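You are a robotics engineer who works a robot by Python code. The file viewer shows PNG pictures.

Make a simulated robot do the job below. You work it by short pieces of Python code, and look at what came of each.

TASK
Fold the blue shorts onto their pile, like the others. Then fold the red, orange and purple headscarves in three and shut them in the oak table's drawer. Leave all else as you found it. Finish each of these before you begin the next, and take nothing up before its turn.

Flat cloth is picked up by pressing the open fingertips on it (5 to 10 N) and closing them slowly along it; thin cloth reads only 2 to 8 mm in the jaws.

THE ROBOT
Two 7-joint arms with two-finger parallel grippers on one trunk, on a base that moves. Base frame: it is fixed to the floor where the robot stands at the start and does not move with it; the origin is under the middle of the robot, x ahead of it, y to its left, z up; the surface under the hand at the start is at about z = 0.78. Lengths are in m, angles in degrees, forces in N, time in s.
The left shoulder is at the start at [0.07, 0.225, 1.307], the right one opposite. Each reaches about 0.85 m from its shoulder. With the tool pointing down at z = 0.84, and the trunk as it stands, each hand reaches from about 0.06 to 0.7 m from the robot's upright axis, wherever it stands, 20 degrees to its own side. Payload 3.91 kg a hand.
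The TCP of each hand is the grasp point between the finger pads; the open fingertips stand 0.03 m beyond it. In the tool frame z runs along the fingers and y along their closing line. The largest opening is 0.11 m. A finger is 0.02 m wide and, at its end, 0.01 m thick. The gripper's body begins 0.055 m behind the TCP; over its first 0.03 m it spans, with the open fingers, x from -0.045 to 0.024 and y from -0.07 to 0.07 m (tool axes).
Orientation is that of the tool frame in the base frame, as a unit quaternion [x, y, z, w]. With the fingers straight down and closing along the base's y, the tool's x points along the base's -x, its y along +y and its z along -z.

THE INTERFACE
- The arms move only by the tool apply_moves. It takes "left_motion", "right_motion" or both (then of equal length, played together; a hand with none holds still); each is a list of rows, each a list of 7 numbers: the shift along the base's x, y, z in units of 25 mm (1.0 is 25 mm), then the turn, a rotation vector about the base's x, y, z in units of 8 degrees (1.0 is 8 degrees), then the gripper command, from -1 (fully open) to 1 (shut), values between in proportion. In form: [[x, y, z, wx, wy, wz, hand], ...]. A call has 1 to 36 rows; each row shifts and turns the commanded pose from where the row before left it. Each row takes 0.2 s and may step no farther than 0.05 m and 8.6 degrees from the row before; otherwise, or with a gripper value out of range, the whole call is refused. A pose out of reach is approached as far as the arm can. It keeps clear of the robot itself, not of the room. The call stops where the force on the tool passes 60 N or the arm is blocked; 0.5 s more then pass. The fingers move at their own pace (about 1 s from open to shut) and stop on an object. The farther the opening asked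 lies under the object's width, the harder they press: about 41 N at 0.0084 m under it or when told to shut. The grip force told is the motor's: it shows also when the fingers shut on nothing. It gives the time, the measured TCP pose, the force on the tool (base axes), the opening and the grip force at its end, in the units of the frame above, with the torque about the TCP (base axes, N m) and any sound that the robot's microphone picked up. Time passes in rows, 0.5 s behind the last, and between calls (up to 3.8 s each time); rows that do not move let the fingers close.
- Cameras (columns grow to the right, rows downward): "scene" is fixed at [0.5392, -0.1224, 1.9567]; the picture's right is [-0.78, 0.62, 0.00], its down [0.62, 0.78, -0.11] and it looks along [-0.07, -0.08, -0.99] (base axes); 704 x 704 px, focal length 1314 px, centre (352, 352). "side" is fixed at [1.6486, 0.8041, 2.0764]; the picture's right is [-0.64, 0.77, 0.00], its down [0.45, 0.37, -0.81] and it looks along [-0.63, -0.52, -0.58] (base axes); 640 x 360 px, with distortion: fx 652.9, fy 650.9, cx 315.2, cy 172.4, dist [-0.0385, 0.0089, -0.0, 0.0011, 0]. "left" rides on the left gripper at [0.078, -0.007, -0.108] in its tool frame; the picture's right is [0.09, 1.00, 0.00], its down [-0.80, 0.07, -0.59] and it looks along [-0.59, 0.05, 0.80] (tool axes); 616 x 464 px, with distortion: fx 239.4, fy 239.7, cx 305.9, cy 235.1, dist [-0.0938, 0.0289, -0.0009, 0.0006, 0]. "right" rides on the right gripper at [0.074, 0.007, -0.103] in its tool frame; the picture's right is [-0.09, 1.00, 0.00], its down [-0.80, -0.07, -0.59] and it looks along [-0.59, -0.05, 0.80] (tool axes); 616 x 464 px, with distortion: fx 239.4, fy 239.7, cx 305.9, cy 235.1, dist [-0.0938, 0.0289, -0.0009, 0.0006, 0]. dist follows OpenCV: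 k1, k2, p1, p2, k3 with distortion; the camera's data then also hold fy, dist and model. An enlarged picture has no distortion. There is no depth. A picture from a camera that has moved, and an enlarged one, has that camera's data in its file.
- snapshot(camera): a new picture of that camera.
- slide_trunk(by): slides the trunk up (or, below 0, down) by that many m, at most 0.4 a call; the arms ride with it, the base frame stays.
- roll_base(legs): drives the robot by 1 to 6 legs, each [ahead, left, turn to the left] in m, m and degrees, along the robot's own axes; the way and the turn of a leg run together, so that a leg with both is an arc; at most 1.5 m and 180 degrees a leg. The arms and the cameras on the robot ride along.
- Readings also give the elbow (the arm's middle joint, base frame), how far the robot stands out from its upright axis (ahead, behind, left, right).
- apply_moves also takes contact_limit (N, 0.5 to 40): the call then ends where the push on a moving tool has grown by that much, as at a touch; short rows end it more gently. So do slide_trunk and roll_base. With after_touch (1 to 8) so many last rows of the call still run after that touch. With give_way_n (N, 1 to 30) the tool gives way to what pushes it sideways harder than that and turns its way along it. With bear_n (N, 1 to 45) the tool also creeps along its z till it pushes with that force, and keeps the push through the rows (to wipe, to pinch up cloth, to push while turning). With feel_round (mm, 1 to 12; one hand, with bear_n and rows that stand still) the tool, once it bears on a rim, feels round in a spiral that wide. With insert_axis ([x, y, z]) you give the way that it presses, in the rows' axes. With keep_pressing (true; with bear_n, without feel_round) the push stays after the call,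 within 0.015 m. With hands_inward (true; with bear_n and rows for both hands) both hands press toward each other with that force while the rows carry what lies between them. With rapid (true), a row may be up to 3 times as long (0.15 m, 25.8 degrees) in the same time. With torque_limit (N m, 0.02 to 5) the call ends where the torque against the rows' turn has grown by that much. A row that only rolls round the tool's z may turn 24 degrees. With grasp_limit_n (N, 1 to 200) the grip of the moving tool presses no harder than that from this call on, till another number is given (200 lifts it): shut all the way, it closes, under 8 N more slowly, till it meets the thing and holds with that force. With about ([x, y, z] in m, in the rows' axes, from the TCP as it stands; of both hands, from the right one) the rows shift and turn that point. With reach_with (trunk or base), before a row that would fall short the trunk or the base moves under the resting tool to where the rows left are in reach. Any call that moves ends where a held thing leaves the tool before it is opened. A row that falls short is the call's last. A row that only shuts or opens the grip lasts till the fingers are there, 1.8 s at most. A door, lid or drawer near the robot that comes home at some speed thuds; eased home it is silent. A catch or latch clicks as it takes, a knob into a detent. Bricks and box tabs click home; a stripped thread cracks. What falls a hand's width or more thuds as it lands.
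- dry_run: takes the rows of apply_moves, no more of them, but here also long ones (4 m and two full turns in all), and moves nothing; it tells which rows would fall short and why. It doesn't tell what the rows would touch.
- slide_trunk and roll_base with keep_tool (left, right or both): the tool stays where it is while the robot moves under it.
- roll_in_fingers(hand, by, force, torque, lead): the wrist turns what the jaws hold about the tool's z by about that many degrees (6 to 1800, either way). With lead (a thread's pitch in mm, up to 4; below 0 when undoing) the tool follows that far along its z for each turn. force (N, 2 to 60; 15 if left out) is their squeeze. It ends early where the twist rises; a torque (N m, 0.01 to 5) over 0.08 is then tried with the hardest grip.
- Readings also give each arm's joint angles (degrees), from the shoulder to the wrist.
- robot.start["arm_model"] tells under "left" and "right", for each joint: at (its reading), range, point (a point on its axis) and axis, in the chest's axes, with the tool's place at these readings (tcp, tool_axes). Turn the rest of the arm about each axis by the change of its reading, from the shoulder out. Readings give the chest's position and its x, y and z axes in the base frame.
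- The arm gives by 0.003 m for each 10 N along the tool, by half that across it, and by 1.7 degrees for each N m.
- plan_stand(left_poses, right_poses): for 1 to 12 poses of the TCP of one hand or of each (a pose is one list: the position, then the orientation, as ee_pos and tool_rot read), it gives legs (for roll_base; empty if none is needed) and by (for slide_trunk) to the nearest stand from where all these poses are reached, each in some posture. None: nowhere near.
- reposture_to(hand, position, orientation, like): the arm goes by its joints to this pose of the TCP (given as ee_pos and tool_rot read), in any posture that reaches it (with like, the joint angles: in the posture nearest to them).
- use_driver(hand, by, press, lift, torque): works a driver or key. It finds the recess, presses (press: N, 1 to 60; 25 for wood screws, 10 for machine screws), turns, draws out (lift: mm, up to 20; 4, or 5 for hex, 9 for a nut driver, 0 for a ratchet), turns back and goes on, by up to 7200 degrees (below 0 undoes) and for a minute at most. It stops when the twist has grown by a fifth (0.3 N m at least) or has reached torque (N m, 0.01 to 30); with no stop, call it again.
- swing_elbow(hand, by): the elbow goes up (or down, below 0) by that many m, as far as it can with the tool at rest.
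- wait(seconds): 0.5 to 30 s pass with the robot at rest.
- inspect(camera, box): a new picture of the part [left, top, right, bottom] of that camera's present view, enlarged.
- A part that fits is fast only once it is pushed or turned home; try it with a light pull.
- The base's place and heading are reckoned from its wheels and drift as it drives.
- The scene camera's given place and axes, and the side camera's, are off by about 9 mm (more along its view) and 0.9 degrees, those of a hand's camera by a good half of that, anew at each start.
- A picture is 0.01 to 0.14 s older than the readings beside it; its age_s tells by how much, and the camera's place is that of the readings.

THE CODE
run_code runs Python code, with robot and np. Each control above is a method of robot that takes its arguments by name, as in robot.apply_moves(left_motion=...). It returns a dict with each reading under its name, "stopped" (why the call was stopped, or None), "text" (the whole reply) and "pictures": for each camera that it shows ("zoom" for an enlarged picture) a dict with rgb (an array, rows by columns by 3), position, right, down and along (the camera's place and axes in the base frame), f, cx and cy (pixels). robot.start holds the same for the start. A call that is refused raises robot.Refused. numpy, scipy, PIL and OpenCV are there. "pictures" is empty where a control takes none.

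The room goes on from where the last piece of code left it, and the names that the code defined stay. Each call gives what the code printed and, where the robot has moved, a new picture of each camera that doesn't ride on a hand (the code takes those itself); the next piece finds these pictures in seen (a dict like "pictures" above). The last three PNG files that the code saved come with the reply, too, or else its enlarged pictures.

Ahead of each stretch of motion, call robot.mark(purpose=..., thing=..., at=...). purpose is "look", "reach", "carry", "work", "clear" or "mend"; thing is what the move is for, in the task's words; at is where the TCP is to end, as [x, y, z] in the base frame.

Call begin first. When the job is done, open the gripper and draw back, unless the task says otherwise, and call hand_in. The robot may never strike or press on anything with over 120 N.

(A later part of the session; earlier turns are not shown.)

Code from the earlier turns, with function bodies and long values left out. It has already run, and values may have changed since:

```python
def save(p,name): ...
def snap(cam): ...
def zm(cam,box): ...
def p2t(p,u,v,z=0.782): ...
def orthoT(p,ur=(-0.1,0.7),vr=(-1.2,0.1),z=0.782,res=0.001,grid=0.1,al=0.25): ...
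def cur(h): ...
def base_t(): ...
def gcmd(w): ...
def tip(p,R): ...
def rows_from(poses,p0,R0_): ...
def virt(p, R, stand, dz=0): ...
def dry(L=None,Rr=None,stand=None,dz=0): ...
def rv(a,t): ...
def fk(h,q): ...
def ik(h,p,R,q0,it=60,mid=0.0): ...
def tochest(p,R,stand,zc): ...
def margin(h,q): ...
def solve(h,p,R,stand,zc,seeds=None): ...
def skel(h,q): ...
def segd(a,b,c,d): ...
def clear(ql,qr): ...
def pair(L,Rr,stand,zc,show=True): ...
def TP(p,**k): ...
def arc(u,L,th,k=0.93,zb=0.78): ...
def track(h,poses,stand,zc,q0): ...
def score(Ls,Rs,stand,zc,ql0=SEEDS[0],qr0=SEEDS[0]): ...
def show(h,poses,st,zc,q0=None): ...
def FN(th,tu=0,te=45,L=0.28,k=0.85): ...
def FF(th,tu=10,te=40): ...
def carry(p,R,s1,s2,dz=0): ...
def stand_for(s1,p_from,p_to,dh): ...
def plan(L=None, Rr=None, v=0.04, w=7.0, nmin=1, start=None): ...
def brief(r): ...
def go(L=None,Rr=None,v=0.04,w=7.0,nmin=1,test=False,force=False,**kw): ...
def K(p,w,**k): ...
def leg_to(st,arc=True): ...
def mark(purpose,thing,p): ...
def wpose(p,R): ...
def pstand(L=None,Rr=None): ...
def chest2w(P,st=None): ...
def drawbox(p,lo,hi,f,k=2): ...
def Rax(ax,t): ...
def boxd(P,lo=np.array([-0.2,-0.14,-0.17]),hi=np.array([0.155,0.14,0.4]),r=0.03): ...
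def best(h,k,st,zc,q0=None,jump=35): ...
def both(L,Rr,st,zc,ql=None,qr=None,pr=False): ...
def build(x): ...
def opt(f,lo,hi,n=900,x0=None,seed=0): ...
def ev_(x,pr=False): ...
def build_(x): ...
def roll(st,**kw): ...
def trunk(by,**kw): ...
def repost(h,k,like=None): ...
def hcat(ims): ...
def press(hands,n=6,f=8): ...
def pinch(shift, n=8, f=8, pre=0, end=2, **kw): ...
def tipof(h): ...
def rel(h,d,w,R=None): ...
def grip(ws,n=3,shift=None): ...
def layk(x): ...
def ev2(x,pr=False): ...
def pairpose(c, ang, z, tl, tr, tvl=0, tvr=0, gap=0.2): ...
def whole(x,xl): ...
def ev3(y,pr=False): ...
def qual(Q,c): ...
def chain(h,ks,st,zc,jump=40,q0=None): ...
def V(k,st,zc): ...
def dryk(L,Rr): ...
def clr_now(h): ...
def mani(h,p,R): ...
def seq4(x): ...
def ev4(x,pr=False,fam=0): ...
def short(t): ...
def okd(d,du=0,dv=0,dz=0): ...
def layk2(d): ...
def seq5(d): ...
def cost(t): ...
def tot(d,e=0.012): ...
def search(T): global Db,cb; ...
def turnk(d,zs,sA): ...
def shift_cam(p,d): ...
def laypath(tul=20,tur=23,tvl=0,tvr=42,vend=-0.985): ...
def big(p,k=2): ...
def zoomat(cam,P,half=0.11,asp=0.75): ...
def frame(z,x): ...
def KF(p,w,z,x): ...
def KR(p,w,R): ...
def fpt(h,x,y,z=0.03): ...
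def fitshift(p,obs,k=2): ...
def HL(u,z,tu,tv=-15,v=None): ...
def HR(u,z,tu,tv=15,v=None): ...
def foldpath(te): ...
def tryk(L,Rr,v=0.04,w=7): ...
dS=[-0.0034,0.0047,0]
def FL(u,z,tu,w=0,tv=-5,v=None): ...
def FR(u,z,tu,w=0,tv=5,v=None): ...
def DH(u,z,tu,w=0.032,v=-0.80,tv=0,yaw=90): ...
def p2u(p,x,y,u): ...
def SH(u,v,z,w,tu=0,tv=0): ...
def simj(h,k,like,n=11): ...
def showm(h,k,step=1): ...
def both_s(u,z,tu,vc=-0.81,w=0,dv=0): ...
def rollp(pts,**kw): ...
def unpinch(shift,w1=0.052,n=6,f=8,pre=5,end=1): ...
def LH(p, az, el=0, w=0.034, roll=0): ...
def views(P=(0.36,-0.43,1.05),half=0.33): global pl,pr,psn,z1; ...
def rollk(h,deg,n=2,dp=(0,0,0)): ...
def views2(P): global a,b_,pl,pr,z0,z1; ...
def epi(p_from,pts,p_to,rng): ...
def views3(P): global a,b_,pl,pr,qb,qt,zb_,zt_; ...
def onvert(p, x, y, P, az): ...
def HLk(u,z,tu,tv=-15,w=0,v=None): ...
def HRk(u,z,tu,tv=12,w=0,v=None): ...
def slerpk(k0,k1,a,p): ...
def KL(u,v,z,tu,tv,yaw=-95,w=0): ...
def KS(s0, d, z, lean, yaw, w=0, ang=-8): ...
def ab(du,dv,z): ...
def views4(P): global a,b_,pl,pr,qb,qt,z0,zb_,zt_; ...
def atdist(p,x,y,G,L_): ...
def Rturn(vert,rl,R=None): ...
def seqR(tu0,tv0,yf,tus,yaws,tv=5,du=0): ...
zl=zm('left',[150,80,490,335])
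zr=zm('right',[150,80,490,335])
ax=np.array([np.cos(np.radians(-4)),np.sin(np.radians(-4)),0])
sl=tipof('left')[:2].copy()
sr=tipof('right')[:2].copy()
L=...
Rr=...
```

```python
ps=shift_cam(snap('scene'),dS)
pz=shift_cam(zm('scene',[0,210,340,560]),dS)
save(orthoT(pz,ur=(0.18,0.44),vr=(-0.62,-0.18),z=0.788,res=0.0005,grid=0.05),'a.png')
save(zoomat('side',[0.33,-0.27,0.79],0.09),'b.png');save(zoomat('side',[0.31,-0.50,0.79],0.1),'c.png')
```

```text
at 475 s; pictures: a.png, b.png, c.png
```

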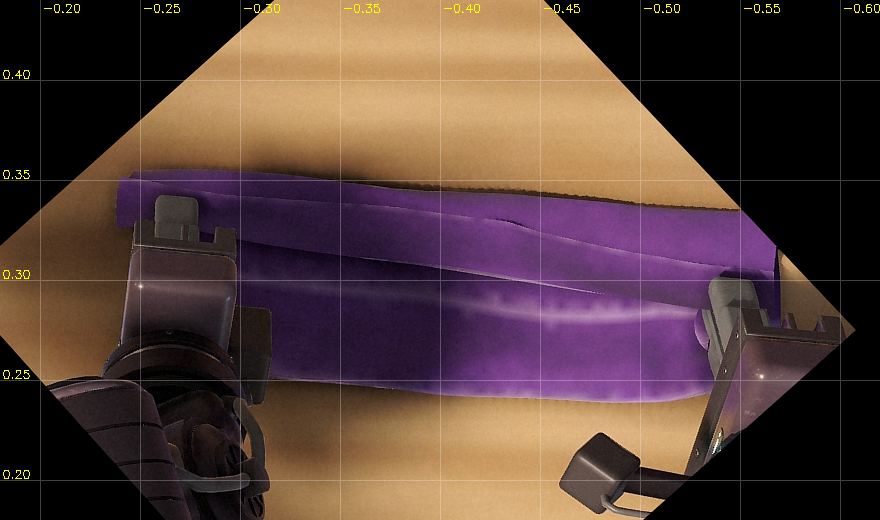

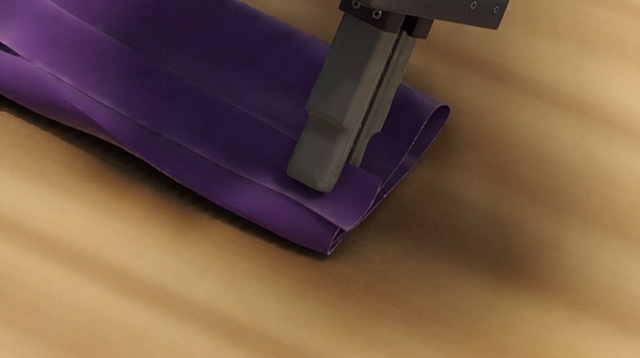

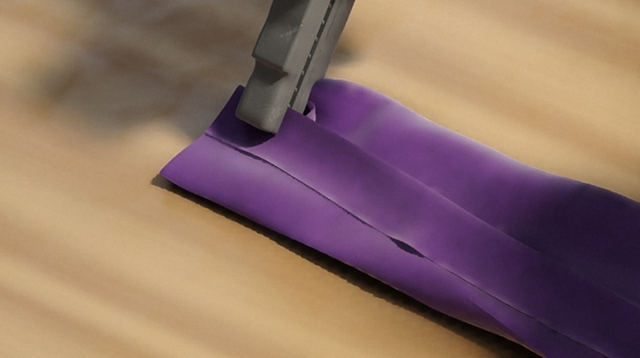

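```python
L=[KS(sl+[0,0.002],-0.058,0.802,40,-94,ang=-4),KS(sl+[0,0.002],-0.067,0.800,40,-94,ang=-4)]
Rr=[KS(sr+[0,-0.002],-0.085,0.803,40,-94,ang=-4),KS(sr+[0,-0.002],-0.090,0.801,40,-94,ang=-4)]
mark('work','purple headscarf',L[-1][0])
r=go(L,Rr,v=0.006,w=4)
pz=shift_cam(zm('scene',[0,210,340,560]),dS)
save(orthoT(pz,ur=(0.18,0.44),vr=(-0.62,-0.18),z=0.788,res=0.0005,grid=0.05),'a.png')
save(zoomat('side',[0.31,-0.27,0.79],0.09),'b.png');save(zoomat('side',[0.30,-0.50,0.79],0.1),'c.png')
```

```text
t 475.9 stopped: None
  left tip [ 0.3085 -0.2535  0.7998] z [ 0.64 -0.04 -0.77] y [ 0.77 -0.06  0.64] F [2.4, -0.4, 3.6] w 0.0018 gf 39.0 q [83.2, 34.4, -124.4, 111.7, -32.9, -54.7, 55.1]
  right tip [ 0.2836 -0.5281  0.8005] z [ 0.64 -0.05 -0.76] y [ 0.76 -0.06  0.65] F [1.7, -2.2, 0.5] w 0.0018 gf 40.8 q [-15.1, 22.6, -29.0, 118.2, 28.4, -59.0, 103.0]
  base [-0.18  -0.357 -0.375] chest z 1.2357
   left joints allow a turn about the tool's z of : [250.0, -280.0]
   right joints allow a turn about the tool's z of : [70.0, -360.0]
at 476 s; pictures: scene, side, a.png, b.png, c.png
```

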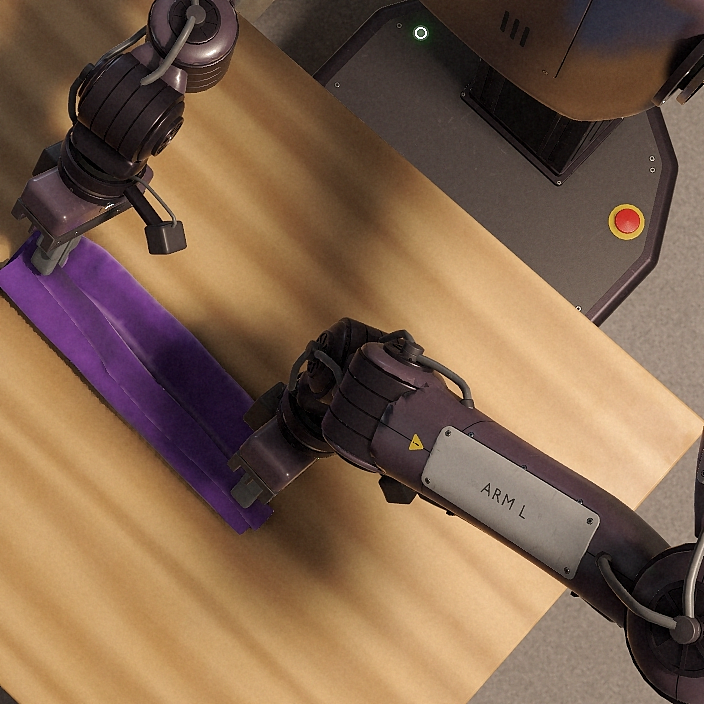

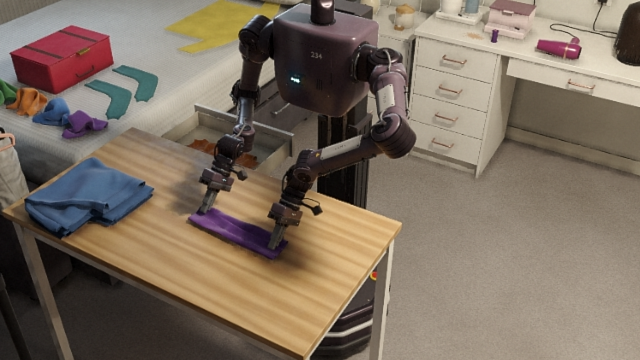

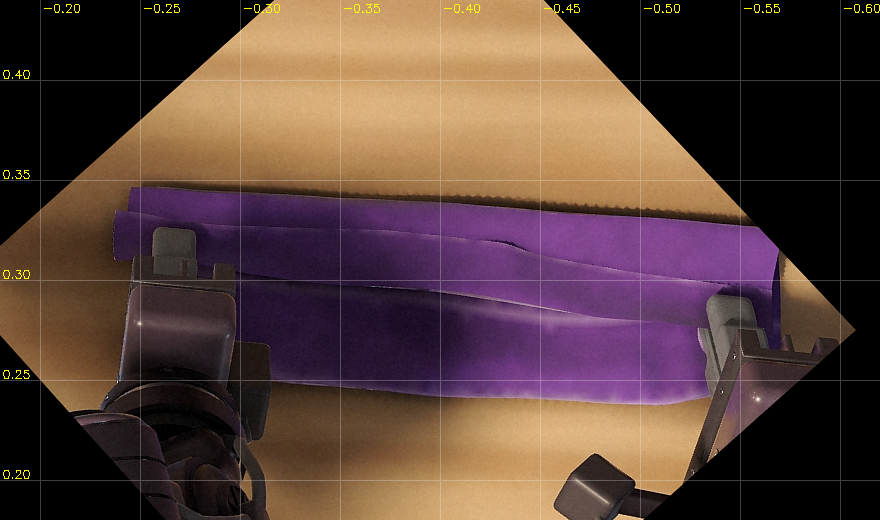

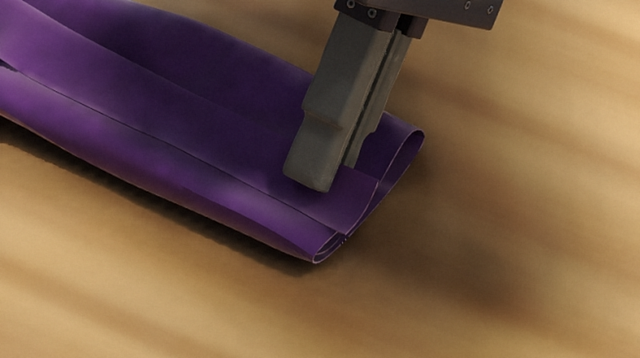

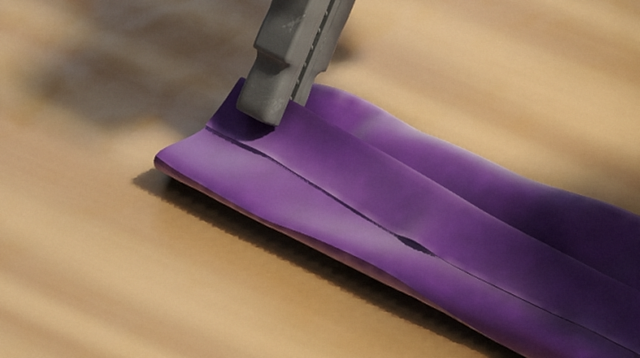

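```python
tl=tipof('left').copy();tr=tipof('right').copy()
mark('clear','purple headscarf',[0.295,-0.255,0.865])
r=grip({'left':0.022,'right':0.022},n=4,shift={'left':[0,0,0.007],'right':[0,0,0.007]})
L=[KS(tl,-0.022,0.818,40,-94,w=0.022,ang=-4),KS(tl,-0.024,0.838,22,-94,w=0.022,ang=-4),KS(tl,-0.005,0.842,0,-94,w=0.022,ang=-4)]
Rr=[KS(tr,-0.022,0.820,40,-94,w=0.022,ang=-4),KS(tr,-0.024,0.840,22,-94,w=0.022,ang=-4),KS(tr,-0.005,0.844,0,-94,w=0.022,ang=-4)]
r=go(L,Rr,v=0.014,w=6)
save(zm('left',[100,20,520,335]),'a.png');save(zm('right',[100,0,520,315]),'b.png')
save(zoomat('side',[0.30,-0.4,0.79],0.2),'c.png')
```

```text
t 477.2 stopped: None
  left tip [ 0.3089 -0.2533  0.8064] z [ 0.64 -0.04 -0.77] y [ 0.76 -0.06  0.64] F [1.4, -2.1, 1.7] w 0.0218 gf 0.1 q [83.5, 35.0, -123.3, 112.5, -34.6, -54.6, 55.7]
  right tip [ 0.2836 -0.528   0.8075] z [ 0.64 -0.05 -0.76] y [ 0.76 -0.06  0.65] F [1.2, -0.6, 2.1] w 0.0218 gf 0.1 q [-14.7, 22.9, -29.2, 119.2, 29.2, -60.2, 102.4]
  base [-0.18  -0.357 -0.375] chest z 1.2357
   left joints allow a turn about the tool's z of : [250.0, -280.0]
   right joints allow a turn about the tool's z of : [70.0, -360.0]
t 479.9 stopped: None
  left tip [ 0.3031 -0.2537  0.8424] z [ 0. -0. -1.] y [ 1.   -0.07  0.  ] F [2.2, -0.6, 0.6] w 0.0218 gf 0.1 q [87.0, 26.9, -104.1, 90.1, -74.3, -3.0, 59.3]
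  right tip [ 0.278  -0.5283  0.8443] z [-0.  0. -1.] y [ 1.   -0.07 -0.  ] F [0.1, 1.0, -0.8] w 0.0218 gf 0.0 q [8.7, 6.6, -16.7, 106.5, 22.1, -114.5, 89.1]
  base [-0.18  -0.357 -0.375] chest z 1.2354
   left joints allow a turn about the tool's z of : [250.0, -110.0]
   right joints allow a turn about the tool's z of : [90.0, -70.0]
at 480 s; pictures: scene, side, a.png, b.png, c.png
```

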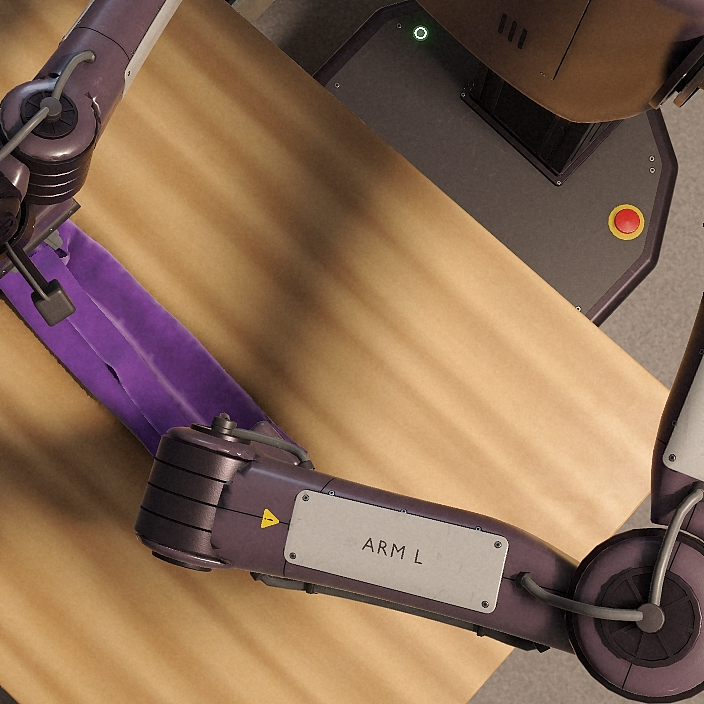

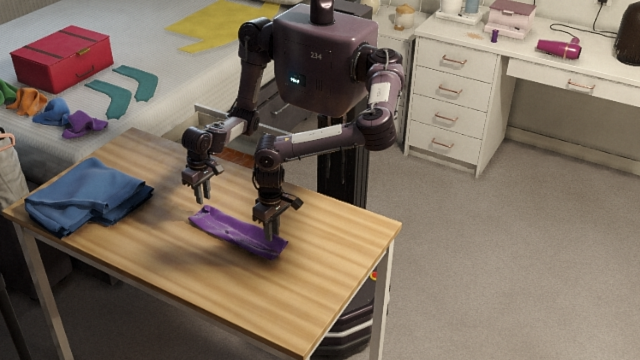

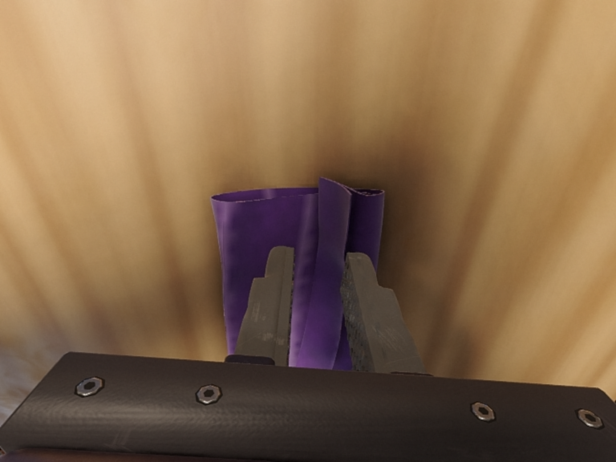

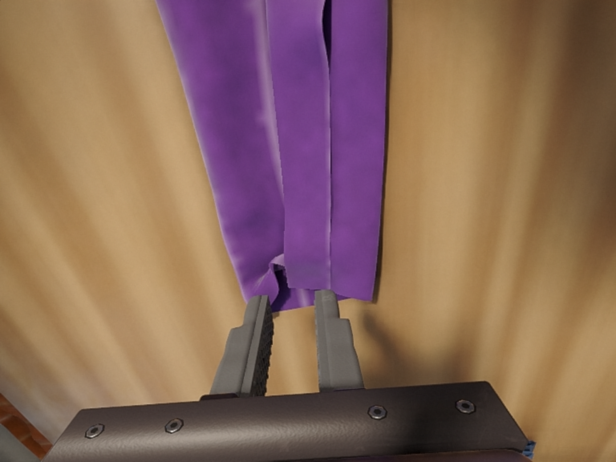

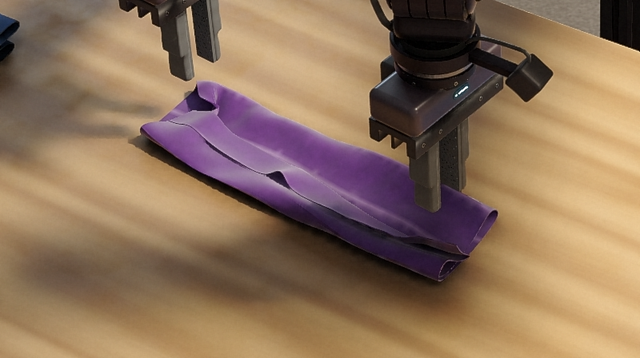

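```python
zl=zm('left',[240,110,420,245]);zr=zm('right',[220,0,480,240])
save(orthoT(zl,ur=(0.22,0.38),vr=(-0.36,-0.20),z=0.79,res=0.0003,grid=0.02),'a.png')
save(orthoT(zr,ur=(0.21,0.37),vr=(-0.60,-0.36),z=0.79,res=0.0003,grid=0.02),'b.png')
z1=zoomat('side',[0.31,-0.28,0.79],0.08);z2=zoomat('side',[0.30,-0.49,0.79],0.1)
save(np.vstack([z1['rgb'],z2['rgb']]),'c.png')
```

```text
at 480 s; pictures: a.png, b.png, c.png
```

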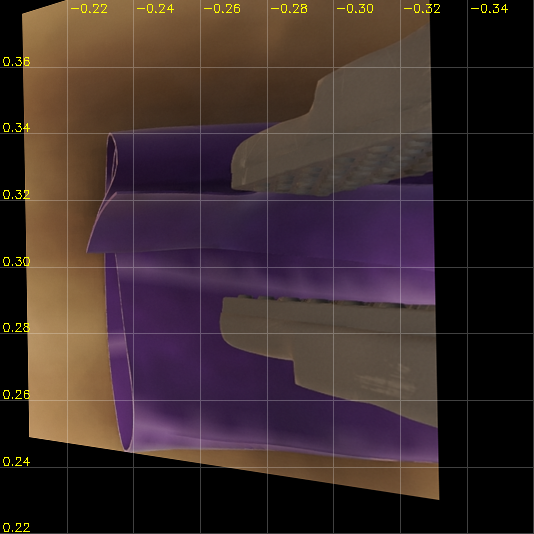

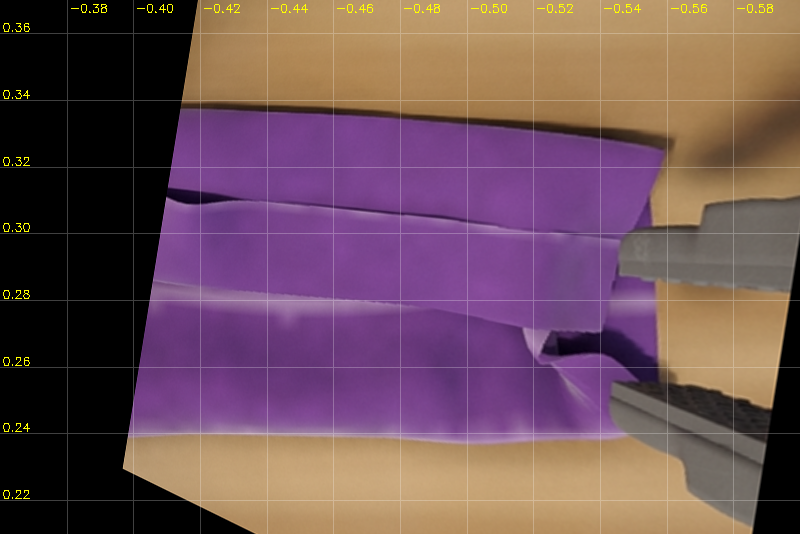

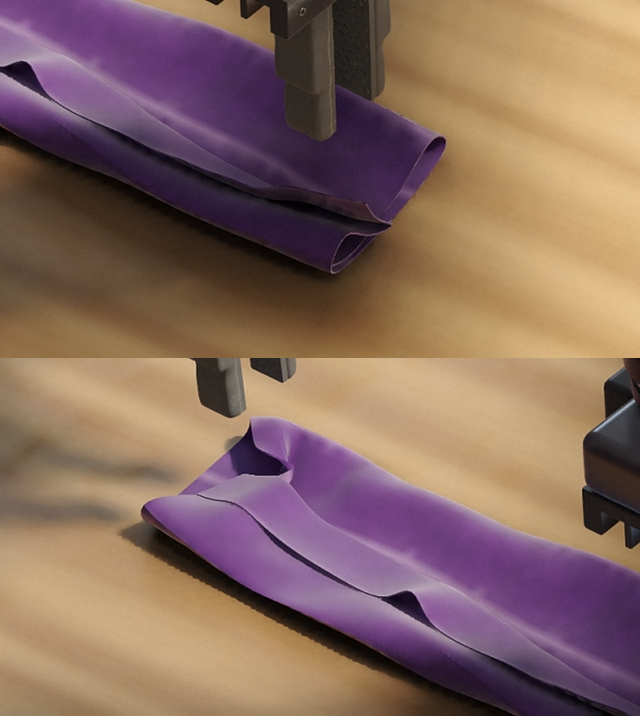

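```python
mark('work','purple headscarf',[0.336,-0.30,0.82])
L=[KL(0.330,-0.290,0.828,-4,0,yaw=-94,w=0.0),KL(0.339,-0.30,0.808,-5,0,yaw=-94,w=0.0),KL(0.337,-0.30,0.792,-5,0,yaw=-94,w=0.0)]
Rr=[KL(0.310,-0.495,0.828,-4,0,yaw=-94,w=0.0),KL(0.322,-0.485,0.808,-5,0,yaw=-94,w=0.0),KL(0.319,-0.485,0.792,-5,0,yaw=-94,w=0.0)]
r=go(L,Rr,v=0.014,w=6)
save(zm('left',[150,60,490,315]),'a.png');save(zm('right',[150,60,490,315]),'b.png')
z1=zoomat('side',[0.31,-0.30,0.79],0.08);z2=zoomat('side',[0.30,-0.49,0.79],0.1)
save(np.vstack([z1['rgb'],z2['rgb']]),'c.png')
```

```text
t 482.2 stopped: None
  left tip [ 0.337  -0.3001  0.7915] z [-0.09 -0.   -1.  ] y [ 0.99 -0.07 -0.09] F [2.4, -0.2, 3.3] w 0.0 gf 31.5 q [85.9, 9.1, -115.0, 65.8, -67.2, 10.5, 54.9]
  right tip [ 0.3195 -0.4848  0.7918] z [-0.08 -0.01 -1.  ] y [ 0.99 -0.07 -0.08] F [0.4, 0.7, -0.4] w 0.0 gf 31.9 q [17.4, -0.5, -19.0, 85.7, 20.3, -107.9, 92.0]
  base [-0.18  -0.357 -0.375] chest z 1.2358
   left joints allow a turn about the tool's z of : [250.0, -130.0]
   right joints allow a turn about the tool's z of : [110.0, -80.0]
at 482 s; pictures: scene, side, a.png, b.png, c.png
```

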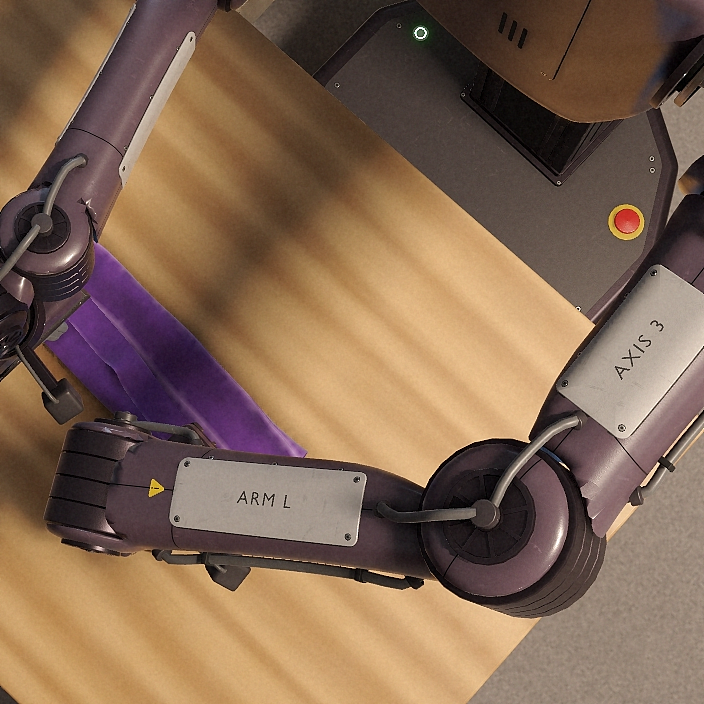

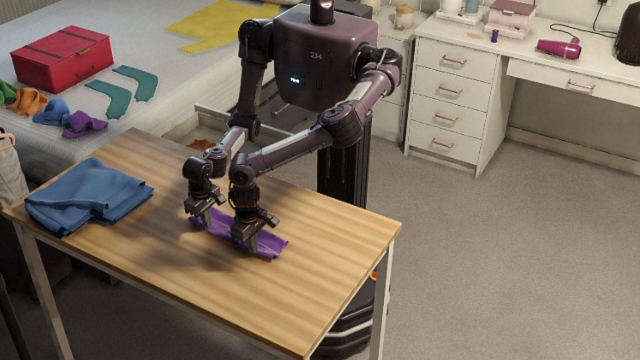

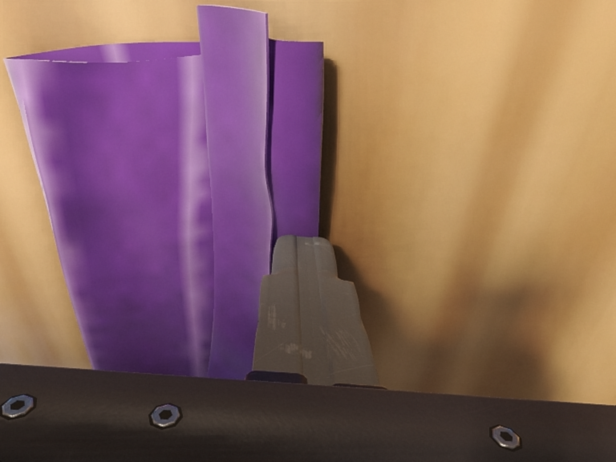

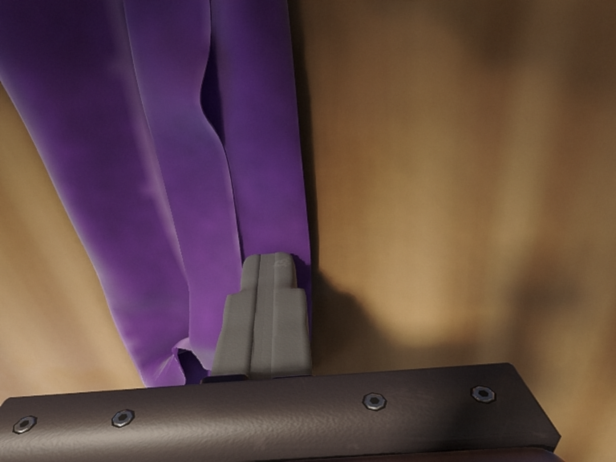

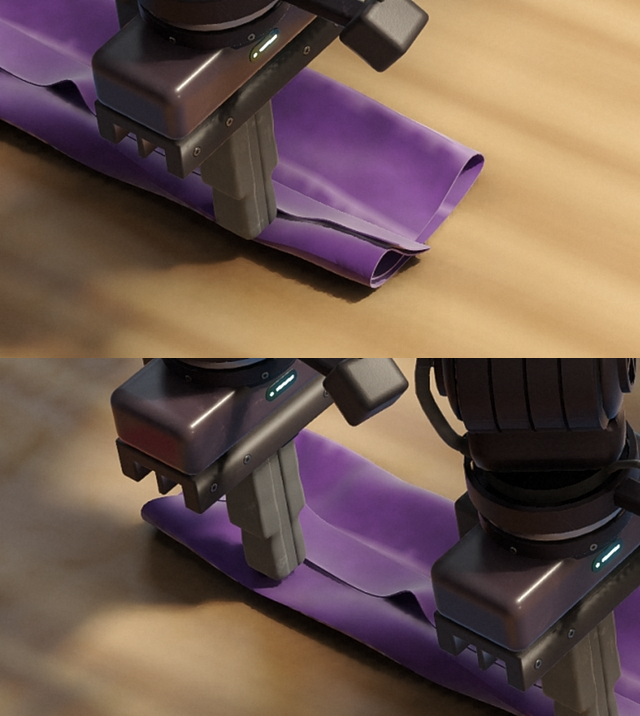

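```python
mark('work','purple headscarf',[0.31,-0.30,0.812])
r=unpinch({'left':-0.028*ax,'right':-0.029*ax},w1=0.055,n=6,f=7,pre=5)
save(zm('left',[150,60,490,315]),'a.png');save(zm('right',[150,60,490,315]),'b.png')
z1=zoomat('side',[0.31,-0.30,0.79],0.1);z2=zoomat('side',[0.30,-0.47,0.79],0.12)
save(np.vstack([z1['rgb'],z2['rgb']]),'c.png')
```

```text
t 485.1 stopped: None
  left tip [ 0.3095 -0.2981  0.7898] z [-0.09 -0.   -1.  ] y [ 0.99 -0.07 -0.09] F [2.4, -1.3, 1.0] w 0.0551 gf 0.0 q [85.6, 12.8, -113.7, 74.1, -67.2, 6.7, 58.6]
  right tip [ 0.29   -0.4827  0.7865] z [-0.08 -0.01 -1.  ] y [ 0.99 -0.06 -0.08] F [0.2, 1.7, -0.2] w 0.0546 gf 0.3 q [12.1, 1.3, -20.9, 92.0, 21.4, -108.3, 92.8]
  base [-0.18  -0.357 -0.375] chest z 1.2356
   left joints allow a turn about the tool's z of : [250.0, -120.0]
   right joints allow a turn about the tool's z of : [100.0, -80.0]
at 485 s; pictures: scene, side, a.png, b.png, c.png
```

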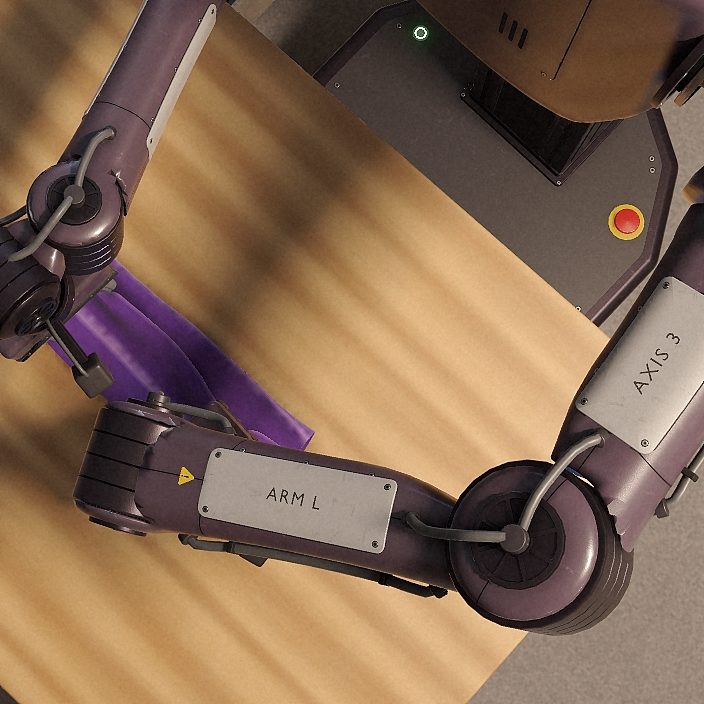

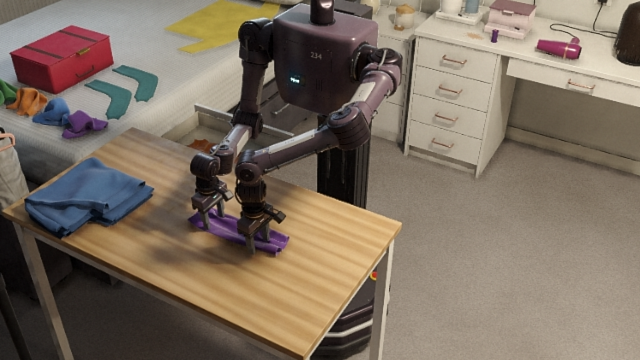

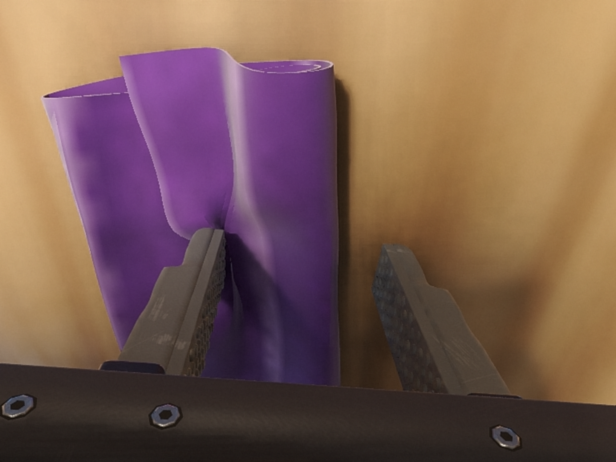

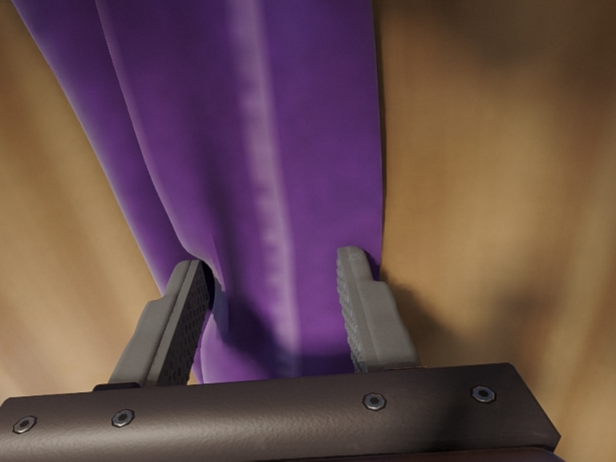

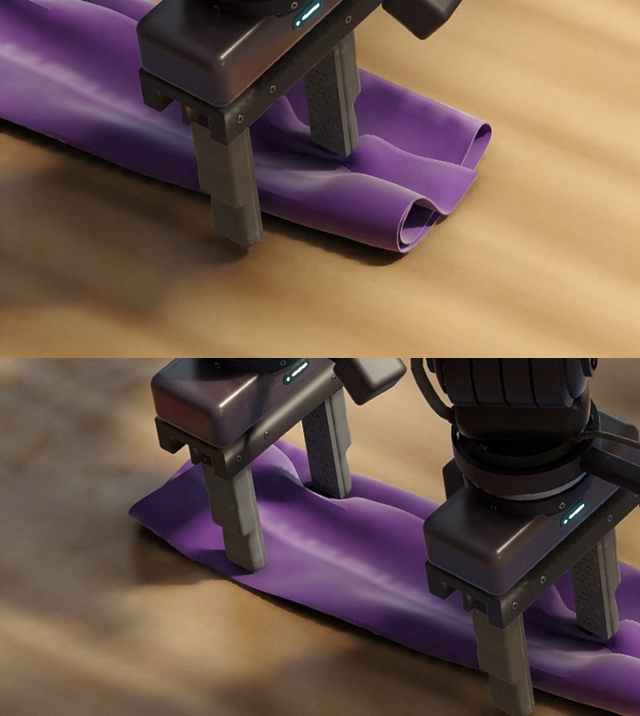

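```python
print([ (j['at'],j['range']) for j in robot.start['arm_model']['right']['joints']] if 'joints' in robot.start['arm_model']['right'] else robot.start['arm_model']['right'])
for yw in (-4,-184):
    Rr=[KL(0.283,-0.484,0.815,-3,0,yaw=-94,w=0.055),KL(0.278,-0.50,0.84,0,0,yaw=(-94+yw)/2,w=0.05),KL(0.275,-0.515,0.825,0,0,yaw=yw,w=0.05),KL(0.275,-0.515,0.783,0,0,yaw=yw,w=0.05),KL(0.275,-0.50,0.865,0,0,yaw=yw,w=0.0),KL(0.28,-0.50,0.67,0,0,yaw=yw,w=0.0)]
    print(yw,dryk(None,Rr))
L=[KL(0.30,-0.298,0.815,-3,0,yaw=-94,w=0.055),KL(0.29,-0.285,0.84,0,0,yaw=-49,w=0.05),KL(0.285,-0.272,0.825,0,0,yaw=-4,w=0.05),KL(0.285,-0.272,0.783,0,0,yaw=-4,w=0.05),KL(0.285,-0.29,0.865,0,0,yaw=-4,w=0),KL(0.28,-0.29,0.67,0,0,yaw=0,w=0)]
print(dryk(L,None))
```

```text
{'at': [-14.08, 106.84, -1.74, 111.54, -68.83, 9.15, 115.16], 'range': [[-66.0, 170.0], [-23.0, 147.0], [-147.0, 147.0], [2.0, 144.0], [-84.0, 84.0], [-115.0, 115.0], [-172.0, 172.0]], 'point': [[0.0661, -0.1521, 0.0007], [0.0661, -0.2221, 0.0009], [0.0723, -0.3082, 0.0264], [0.1062, -0.5093, 0.0805], [0.3626, -0.4295, -0.017], [0.3681, -0.4407, -0.091], [0.3683, -0.4409, -0.146]], 'axis': [[0.0, -1.0, 0.0022], [-0.9707, 0.0005, 0.2403], [0.0696, -0.9565, 0.2834], [0.2594, 0.2916, 0.9207], [0.4185, -0.8931, 0.165], [0.9053, 0.4247, 0.0026], [0.0049, -0.0043, -1.0]], 'slides': [False, False, False, False, False, False, False], 'tcp': [0.369, -0.4415, -0.281], 'tool_axes': [[-1.0, 0.0005, -0.0049], [0.0005, 1.0, -0.0043], [0.0049, -0.0043, -1.0]]}
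-4 right hand would fall short: row 3, 4, 5, 6 (row 3: the arm would meet the robot's body; short by 0.006 m and 14.0 degrees; another posture of the arm reaches the last pose; with reach_with the robot looks for a place from which the rows are in reach)
-184 right hand would fall short: row 5 (row 5: joint 6, 7 at its end (1 is at the shoulder); short by 0.026 m and 0.0 degrees; another posture of the arm reaches the last pose; with reach_with the robot looks for a place from which the rows are in reach)
every row is in reach
at 485 s; pictures: scene, side
```

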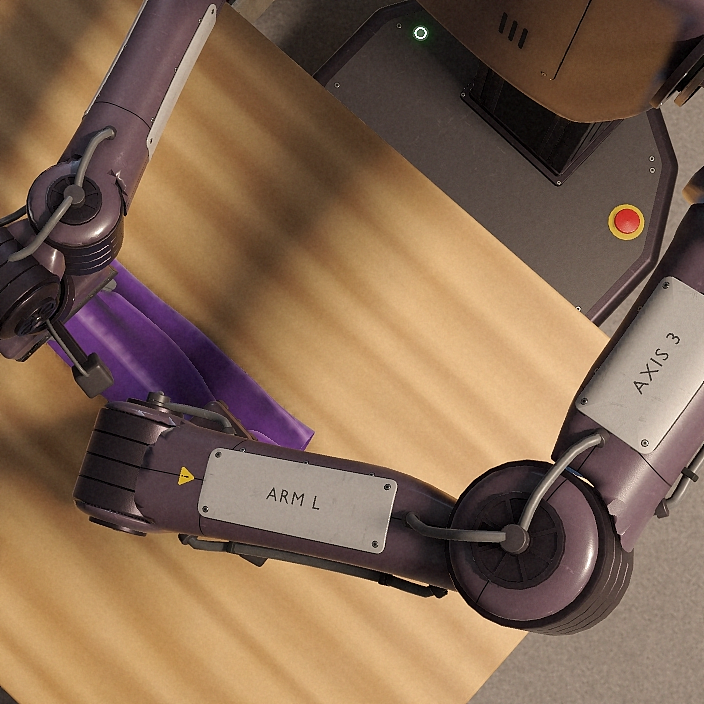

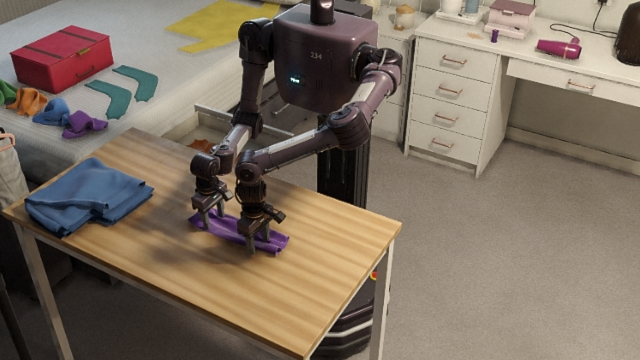

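```python
mark('clear','purple headscarf',[0.295,-0.29,0.86])
L=[KL(0.302,-0.2975,0.796,-5,0,yaw=-94,w=0.055),KL(0.295,-0.294,0.812,-3,0,yaw=-94,w=0.055),KL(0.291,-0.285,0.832,0,0,yaw=-86,w=0.055)]
Rr=[KL(0.287,-0.4827,0.795,-5,0,yaw=-94,w=0.055),KL(0.284,-0.486,0.812,-3,0,yaw=-94,w=0.055),KL(0.282,-0.495,0.830,0,0,yaw=-102,w=0.055)]
r=go(L,Rr,v=0.012,w=6)
zl=zm('left',[180,90,460,300]);zr=zm('right',[140,0,480,280])
save(orthoT(zl,ur=(0.20,0.37),vr=(-0.40,-0.20),z=0.79,res=0.0003,grid=0.02),'a.png')
save(orthoT(zr,ur=(0.20,0.37),vr=(-0.60,-0.33),z=0.79,res=0.0003,grid=0.02),'b.png')
z1=zoomat('side',[0.29,-0.30,0.79],0.1);z2=zoomat('side',[0.28,-0.47,0.79],0.12)
save(np.vstack([z1['rgb'],z2['rgb']]),'c.png')
```

```text
t 487.1 stopped: None
  left tip [ 0.2906 -0.285   0.8325] z [-0. -0. -1.] y [ 1.    0.07 -0.  ] F [1.2, -1.3, 0.6] w 0.0551 gf 0.0 q [89.3, 21.3, -109.4, 90.2, -70.2, -0.8, 73.1]
  right tip [ 0.2822 -0.4954  0.8303] z [-0. -0. -1.] y [ 0.98 -0.22 -0.  ] F [1.0, 0.5, -2.1] w 0.0546 gf 0.1 q [10.5, 5.7, -22.4, 102.6, 25.1, -112.3, 100.0]
  base [-0.18  -0.357 -0.375] chest z 1.2358
   left joints allow a turn about the tool's z of : [260.0, -100.0]
   right joints allow a turn about the tool's z of : [80.0, -80.0]
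at 487 s; pictures: scene, side, a.png, b.png, c.png
```

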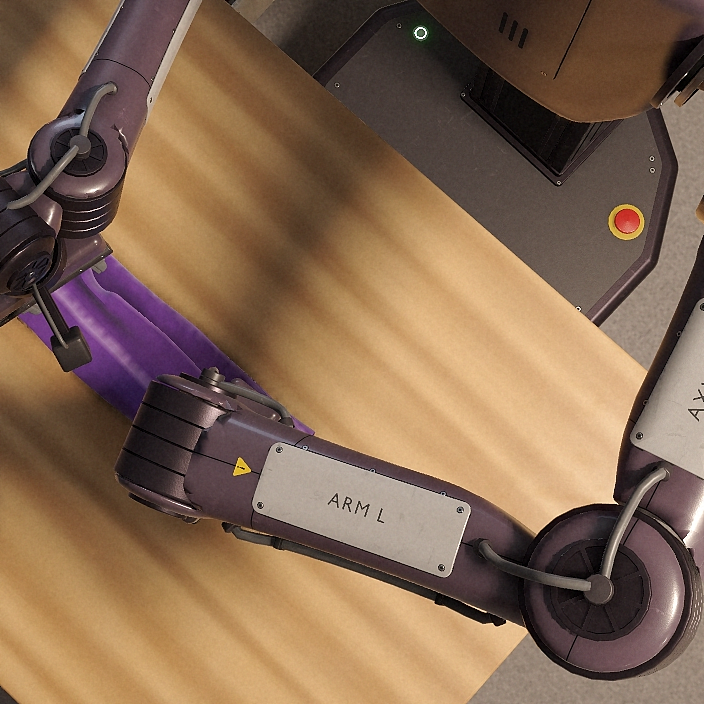

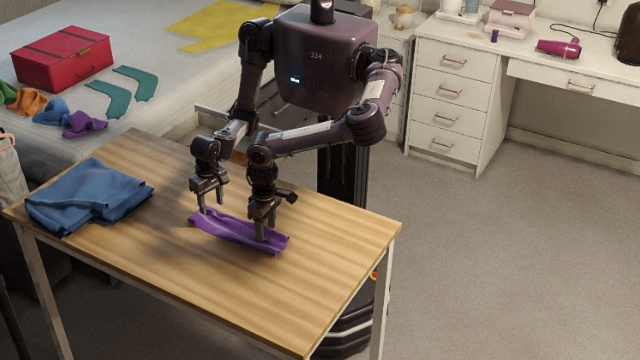

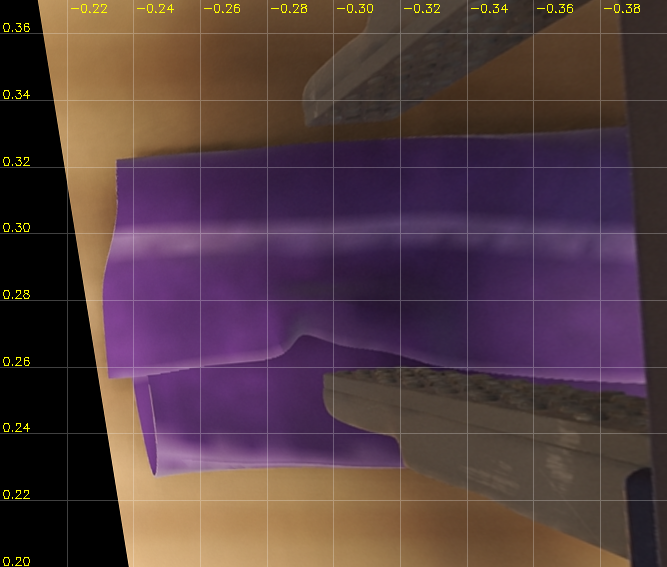

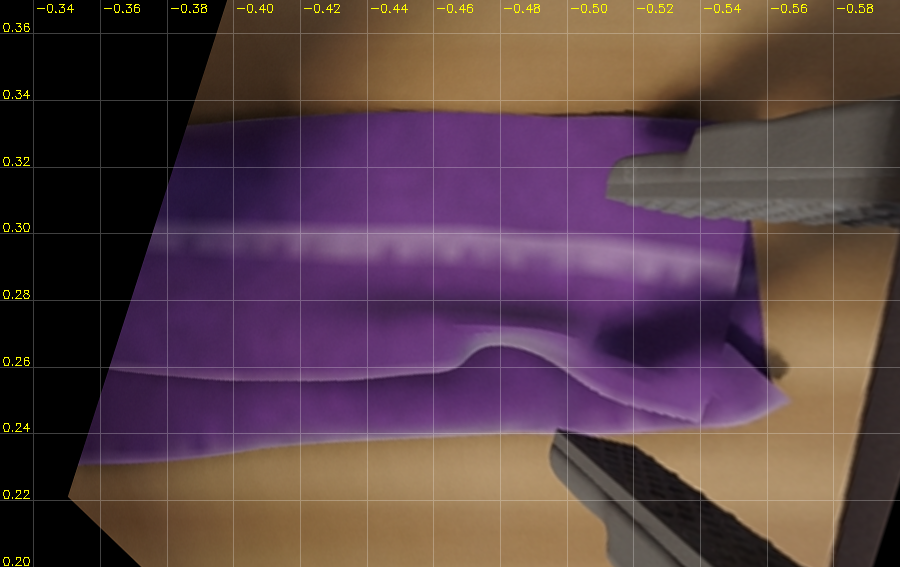

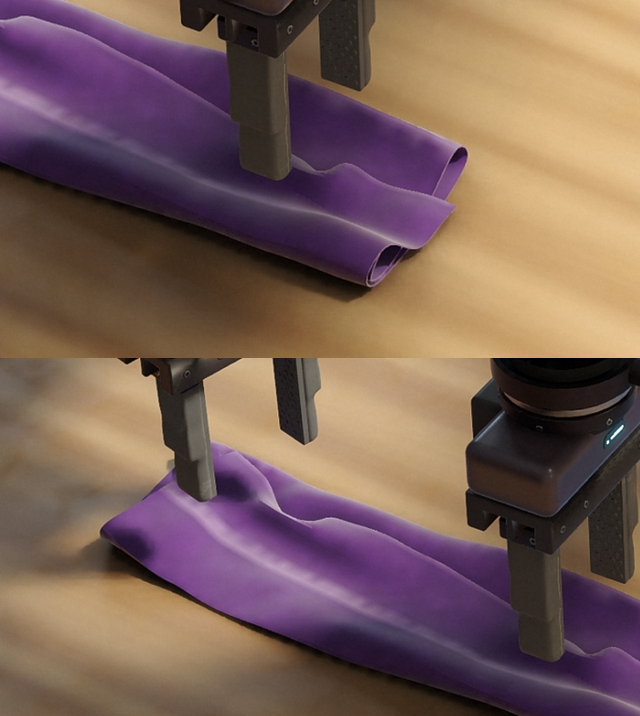

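```python
L=[KL(0.286,-0.280,0.829,0,0,yaw=-42,w=0.05),KL(0.284,-0.278,0.812,0,0,yaw=0,w=0.05),KL(0.284,-0.278,0.791,0,0,yaw=2,w=0.05)]
Rr=[KL(0.288,-0.503,0.828,0,0,yaw=-138,w=0.05),KL(0.292,-0.509,0.812,0,0,yaw=-174,w=0.05),KL(0.292,-0.509,0.791,0,0,yaw=-176,w=0.05)]
for tu in (0,5,10):
    print(tu,dryk(None,Rr+[KL(0.292,-0.49,0.783,0,0,yaw=-176,w=0),KL(0.292,-0.49,0.82,tu/2,0,yaw=-176,w=0),KL(0.292,-0.49,0.865,tu,0,yaw=-176,w=0),KL(0.28,-0.49,0.75,0,0,yaw=-178,w=0),KL(0.28,-0.49,0.665,0,0,yaw=-178,w=0)]))
mark('reach','purple headscarf',L[-1][0])
r=go(L,Rr,v=0.012,w=7.5)
save(zm('left',[100,40,520,355]),'a.png');save(zm('right',[100,40,520,355]),'b.png')
save(zoomat('side',[0.29,-0.40,0.79],0.2),'c.png')
```

```text
0 right hand would fall short: row 6 (row 6: joint 6, 7 at its end (1 is at the shoulder); short by 0.011 m and 0.0 degrees; another posture of the arm reaches the last pose; with reach_with the robot looks for a place from which the rows are in reach)
5 every row is in reach
10 every row is in reach
t 490.6 stopped: None
  left tip [ 0.2841 -0.2773  0.7915] z [-0.  0. -1.] y [-0.03  1.    0.  ] F [2.1, -0.8, 2.7] w 0.0489 gf 0.0 q [78.9, 23.1, -102.8, 86.8, -72.3, -9.3, 155.6]
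  right tip [ 0.2914 -0.5087  0.7906] z [-0.  0. -1.] y [ 0.07 -1.   -0.  ] F [-1.5, 1.9, -1.0] w 0.0507 gf 0.0 q [14.0, 9.0, -29.4, 93.8, 51.8, -108.6, 152.7]
  base [-0.18  -0.357 -0.375] chest z 1.2355
   left joints allow a turn about the tool's z of : [350.0, -20.0]
   right joints allow a turn about the tool's z of : [30.0, -160.0]
at 491 s; pictures: scene, side, a.png, b.png, c.png
```

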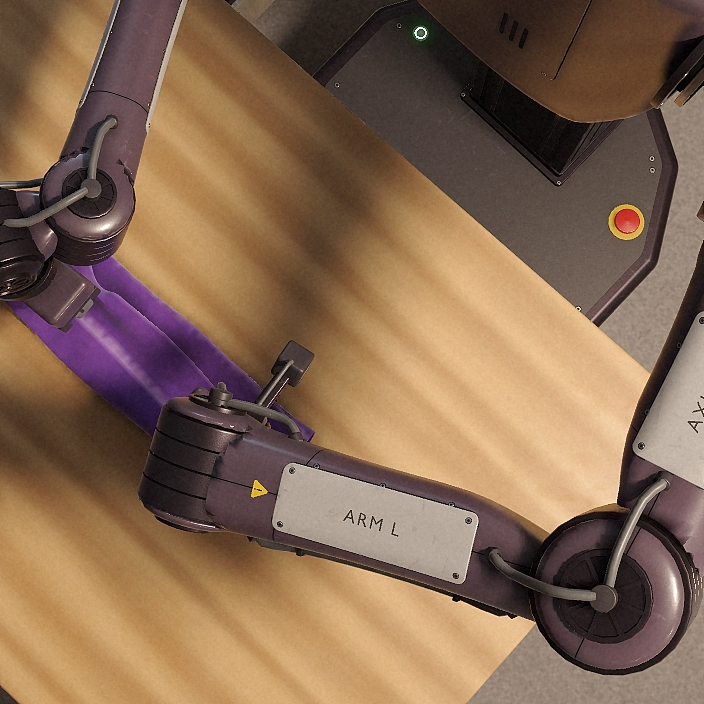

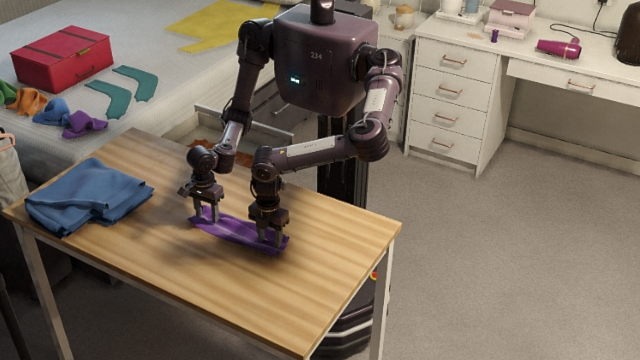

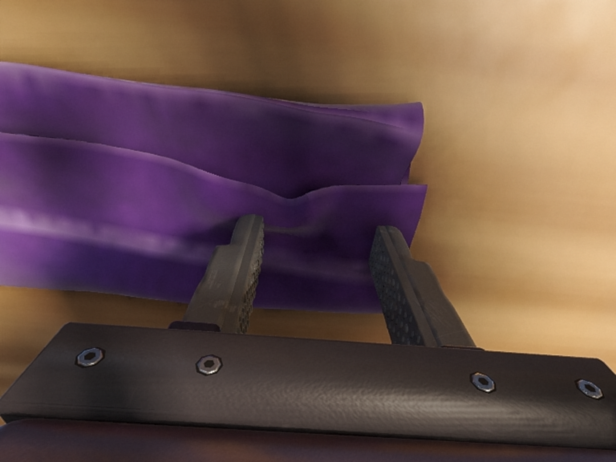

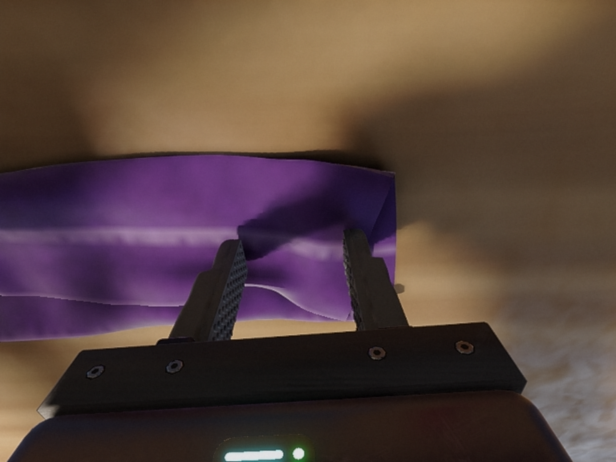

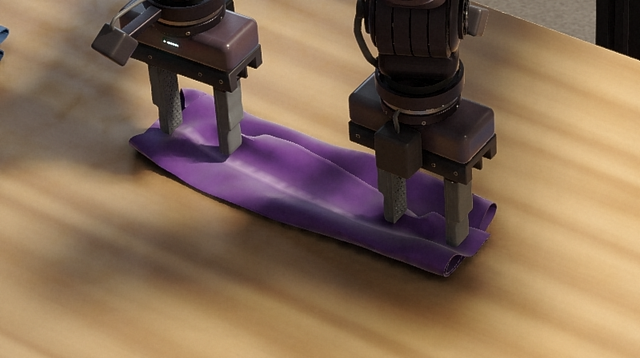

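```python
mark('reach','purple headscarf',[0.285,-0.296,0.812])
r=pinch({'left':[0.0007,-0.019,0],'right':[-0.001,0.019,0]},n=9,pre=6,end=2,f=10)
save(zm('left',[100,40,520,355]),'a.png');save(zm('right',[100,40,520,355]),'b.png')
save(zoomat('side',[0.29,-0.40,0.79],0.2),'c.png')
```

```text
t 494.3 stopped: None
  left tip [ 0.2847 -0.2959  0.7818] z [ 0.    0.01 -1.  ] y [-0.04  1.    0.01] F [1.1, 2.4, 10.0] w 0.0021 gf 32.7 q [77.4, 19.2, -102.8, 83.0, -71.9, -10.1, 155.9]
  right tip [ 0.292  -0.4894  0.7827] z [ 0.01 -0.01 -1.  ] y [ 0.07 -1.    0.01] F [1.8, -2.7, 8.5] w 0.0073 gf 35.3 q [14.6, 7.1, -31.6, 91.5, 52.6, -106.3, 154.1]
  base [-0.18  -0.357 -0.375] chest z 1.2355
   left_mean force : [0.94, 2.65, 10.31]
   right_mean force : [1.05, -2.34, 9.06]
   left joints allow a turn about the tool's z of : [350.0, -20.0]
   right joints allow a turn about the tool's z of : [30.0, -170.0]
at 494 s; pictures: scene, side, a.png, b.png, c.png
```

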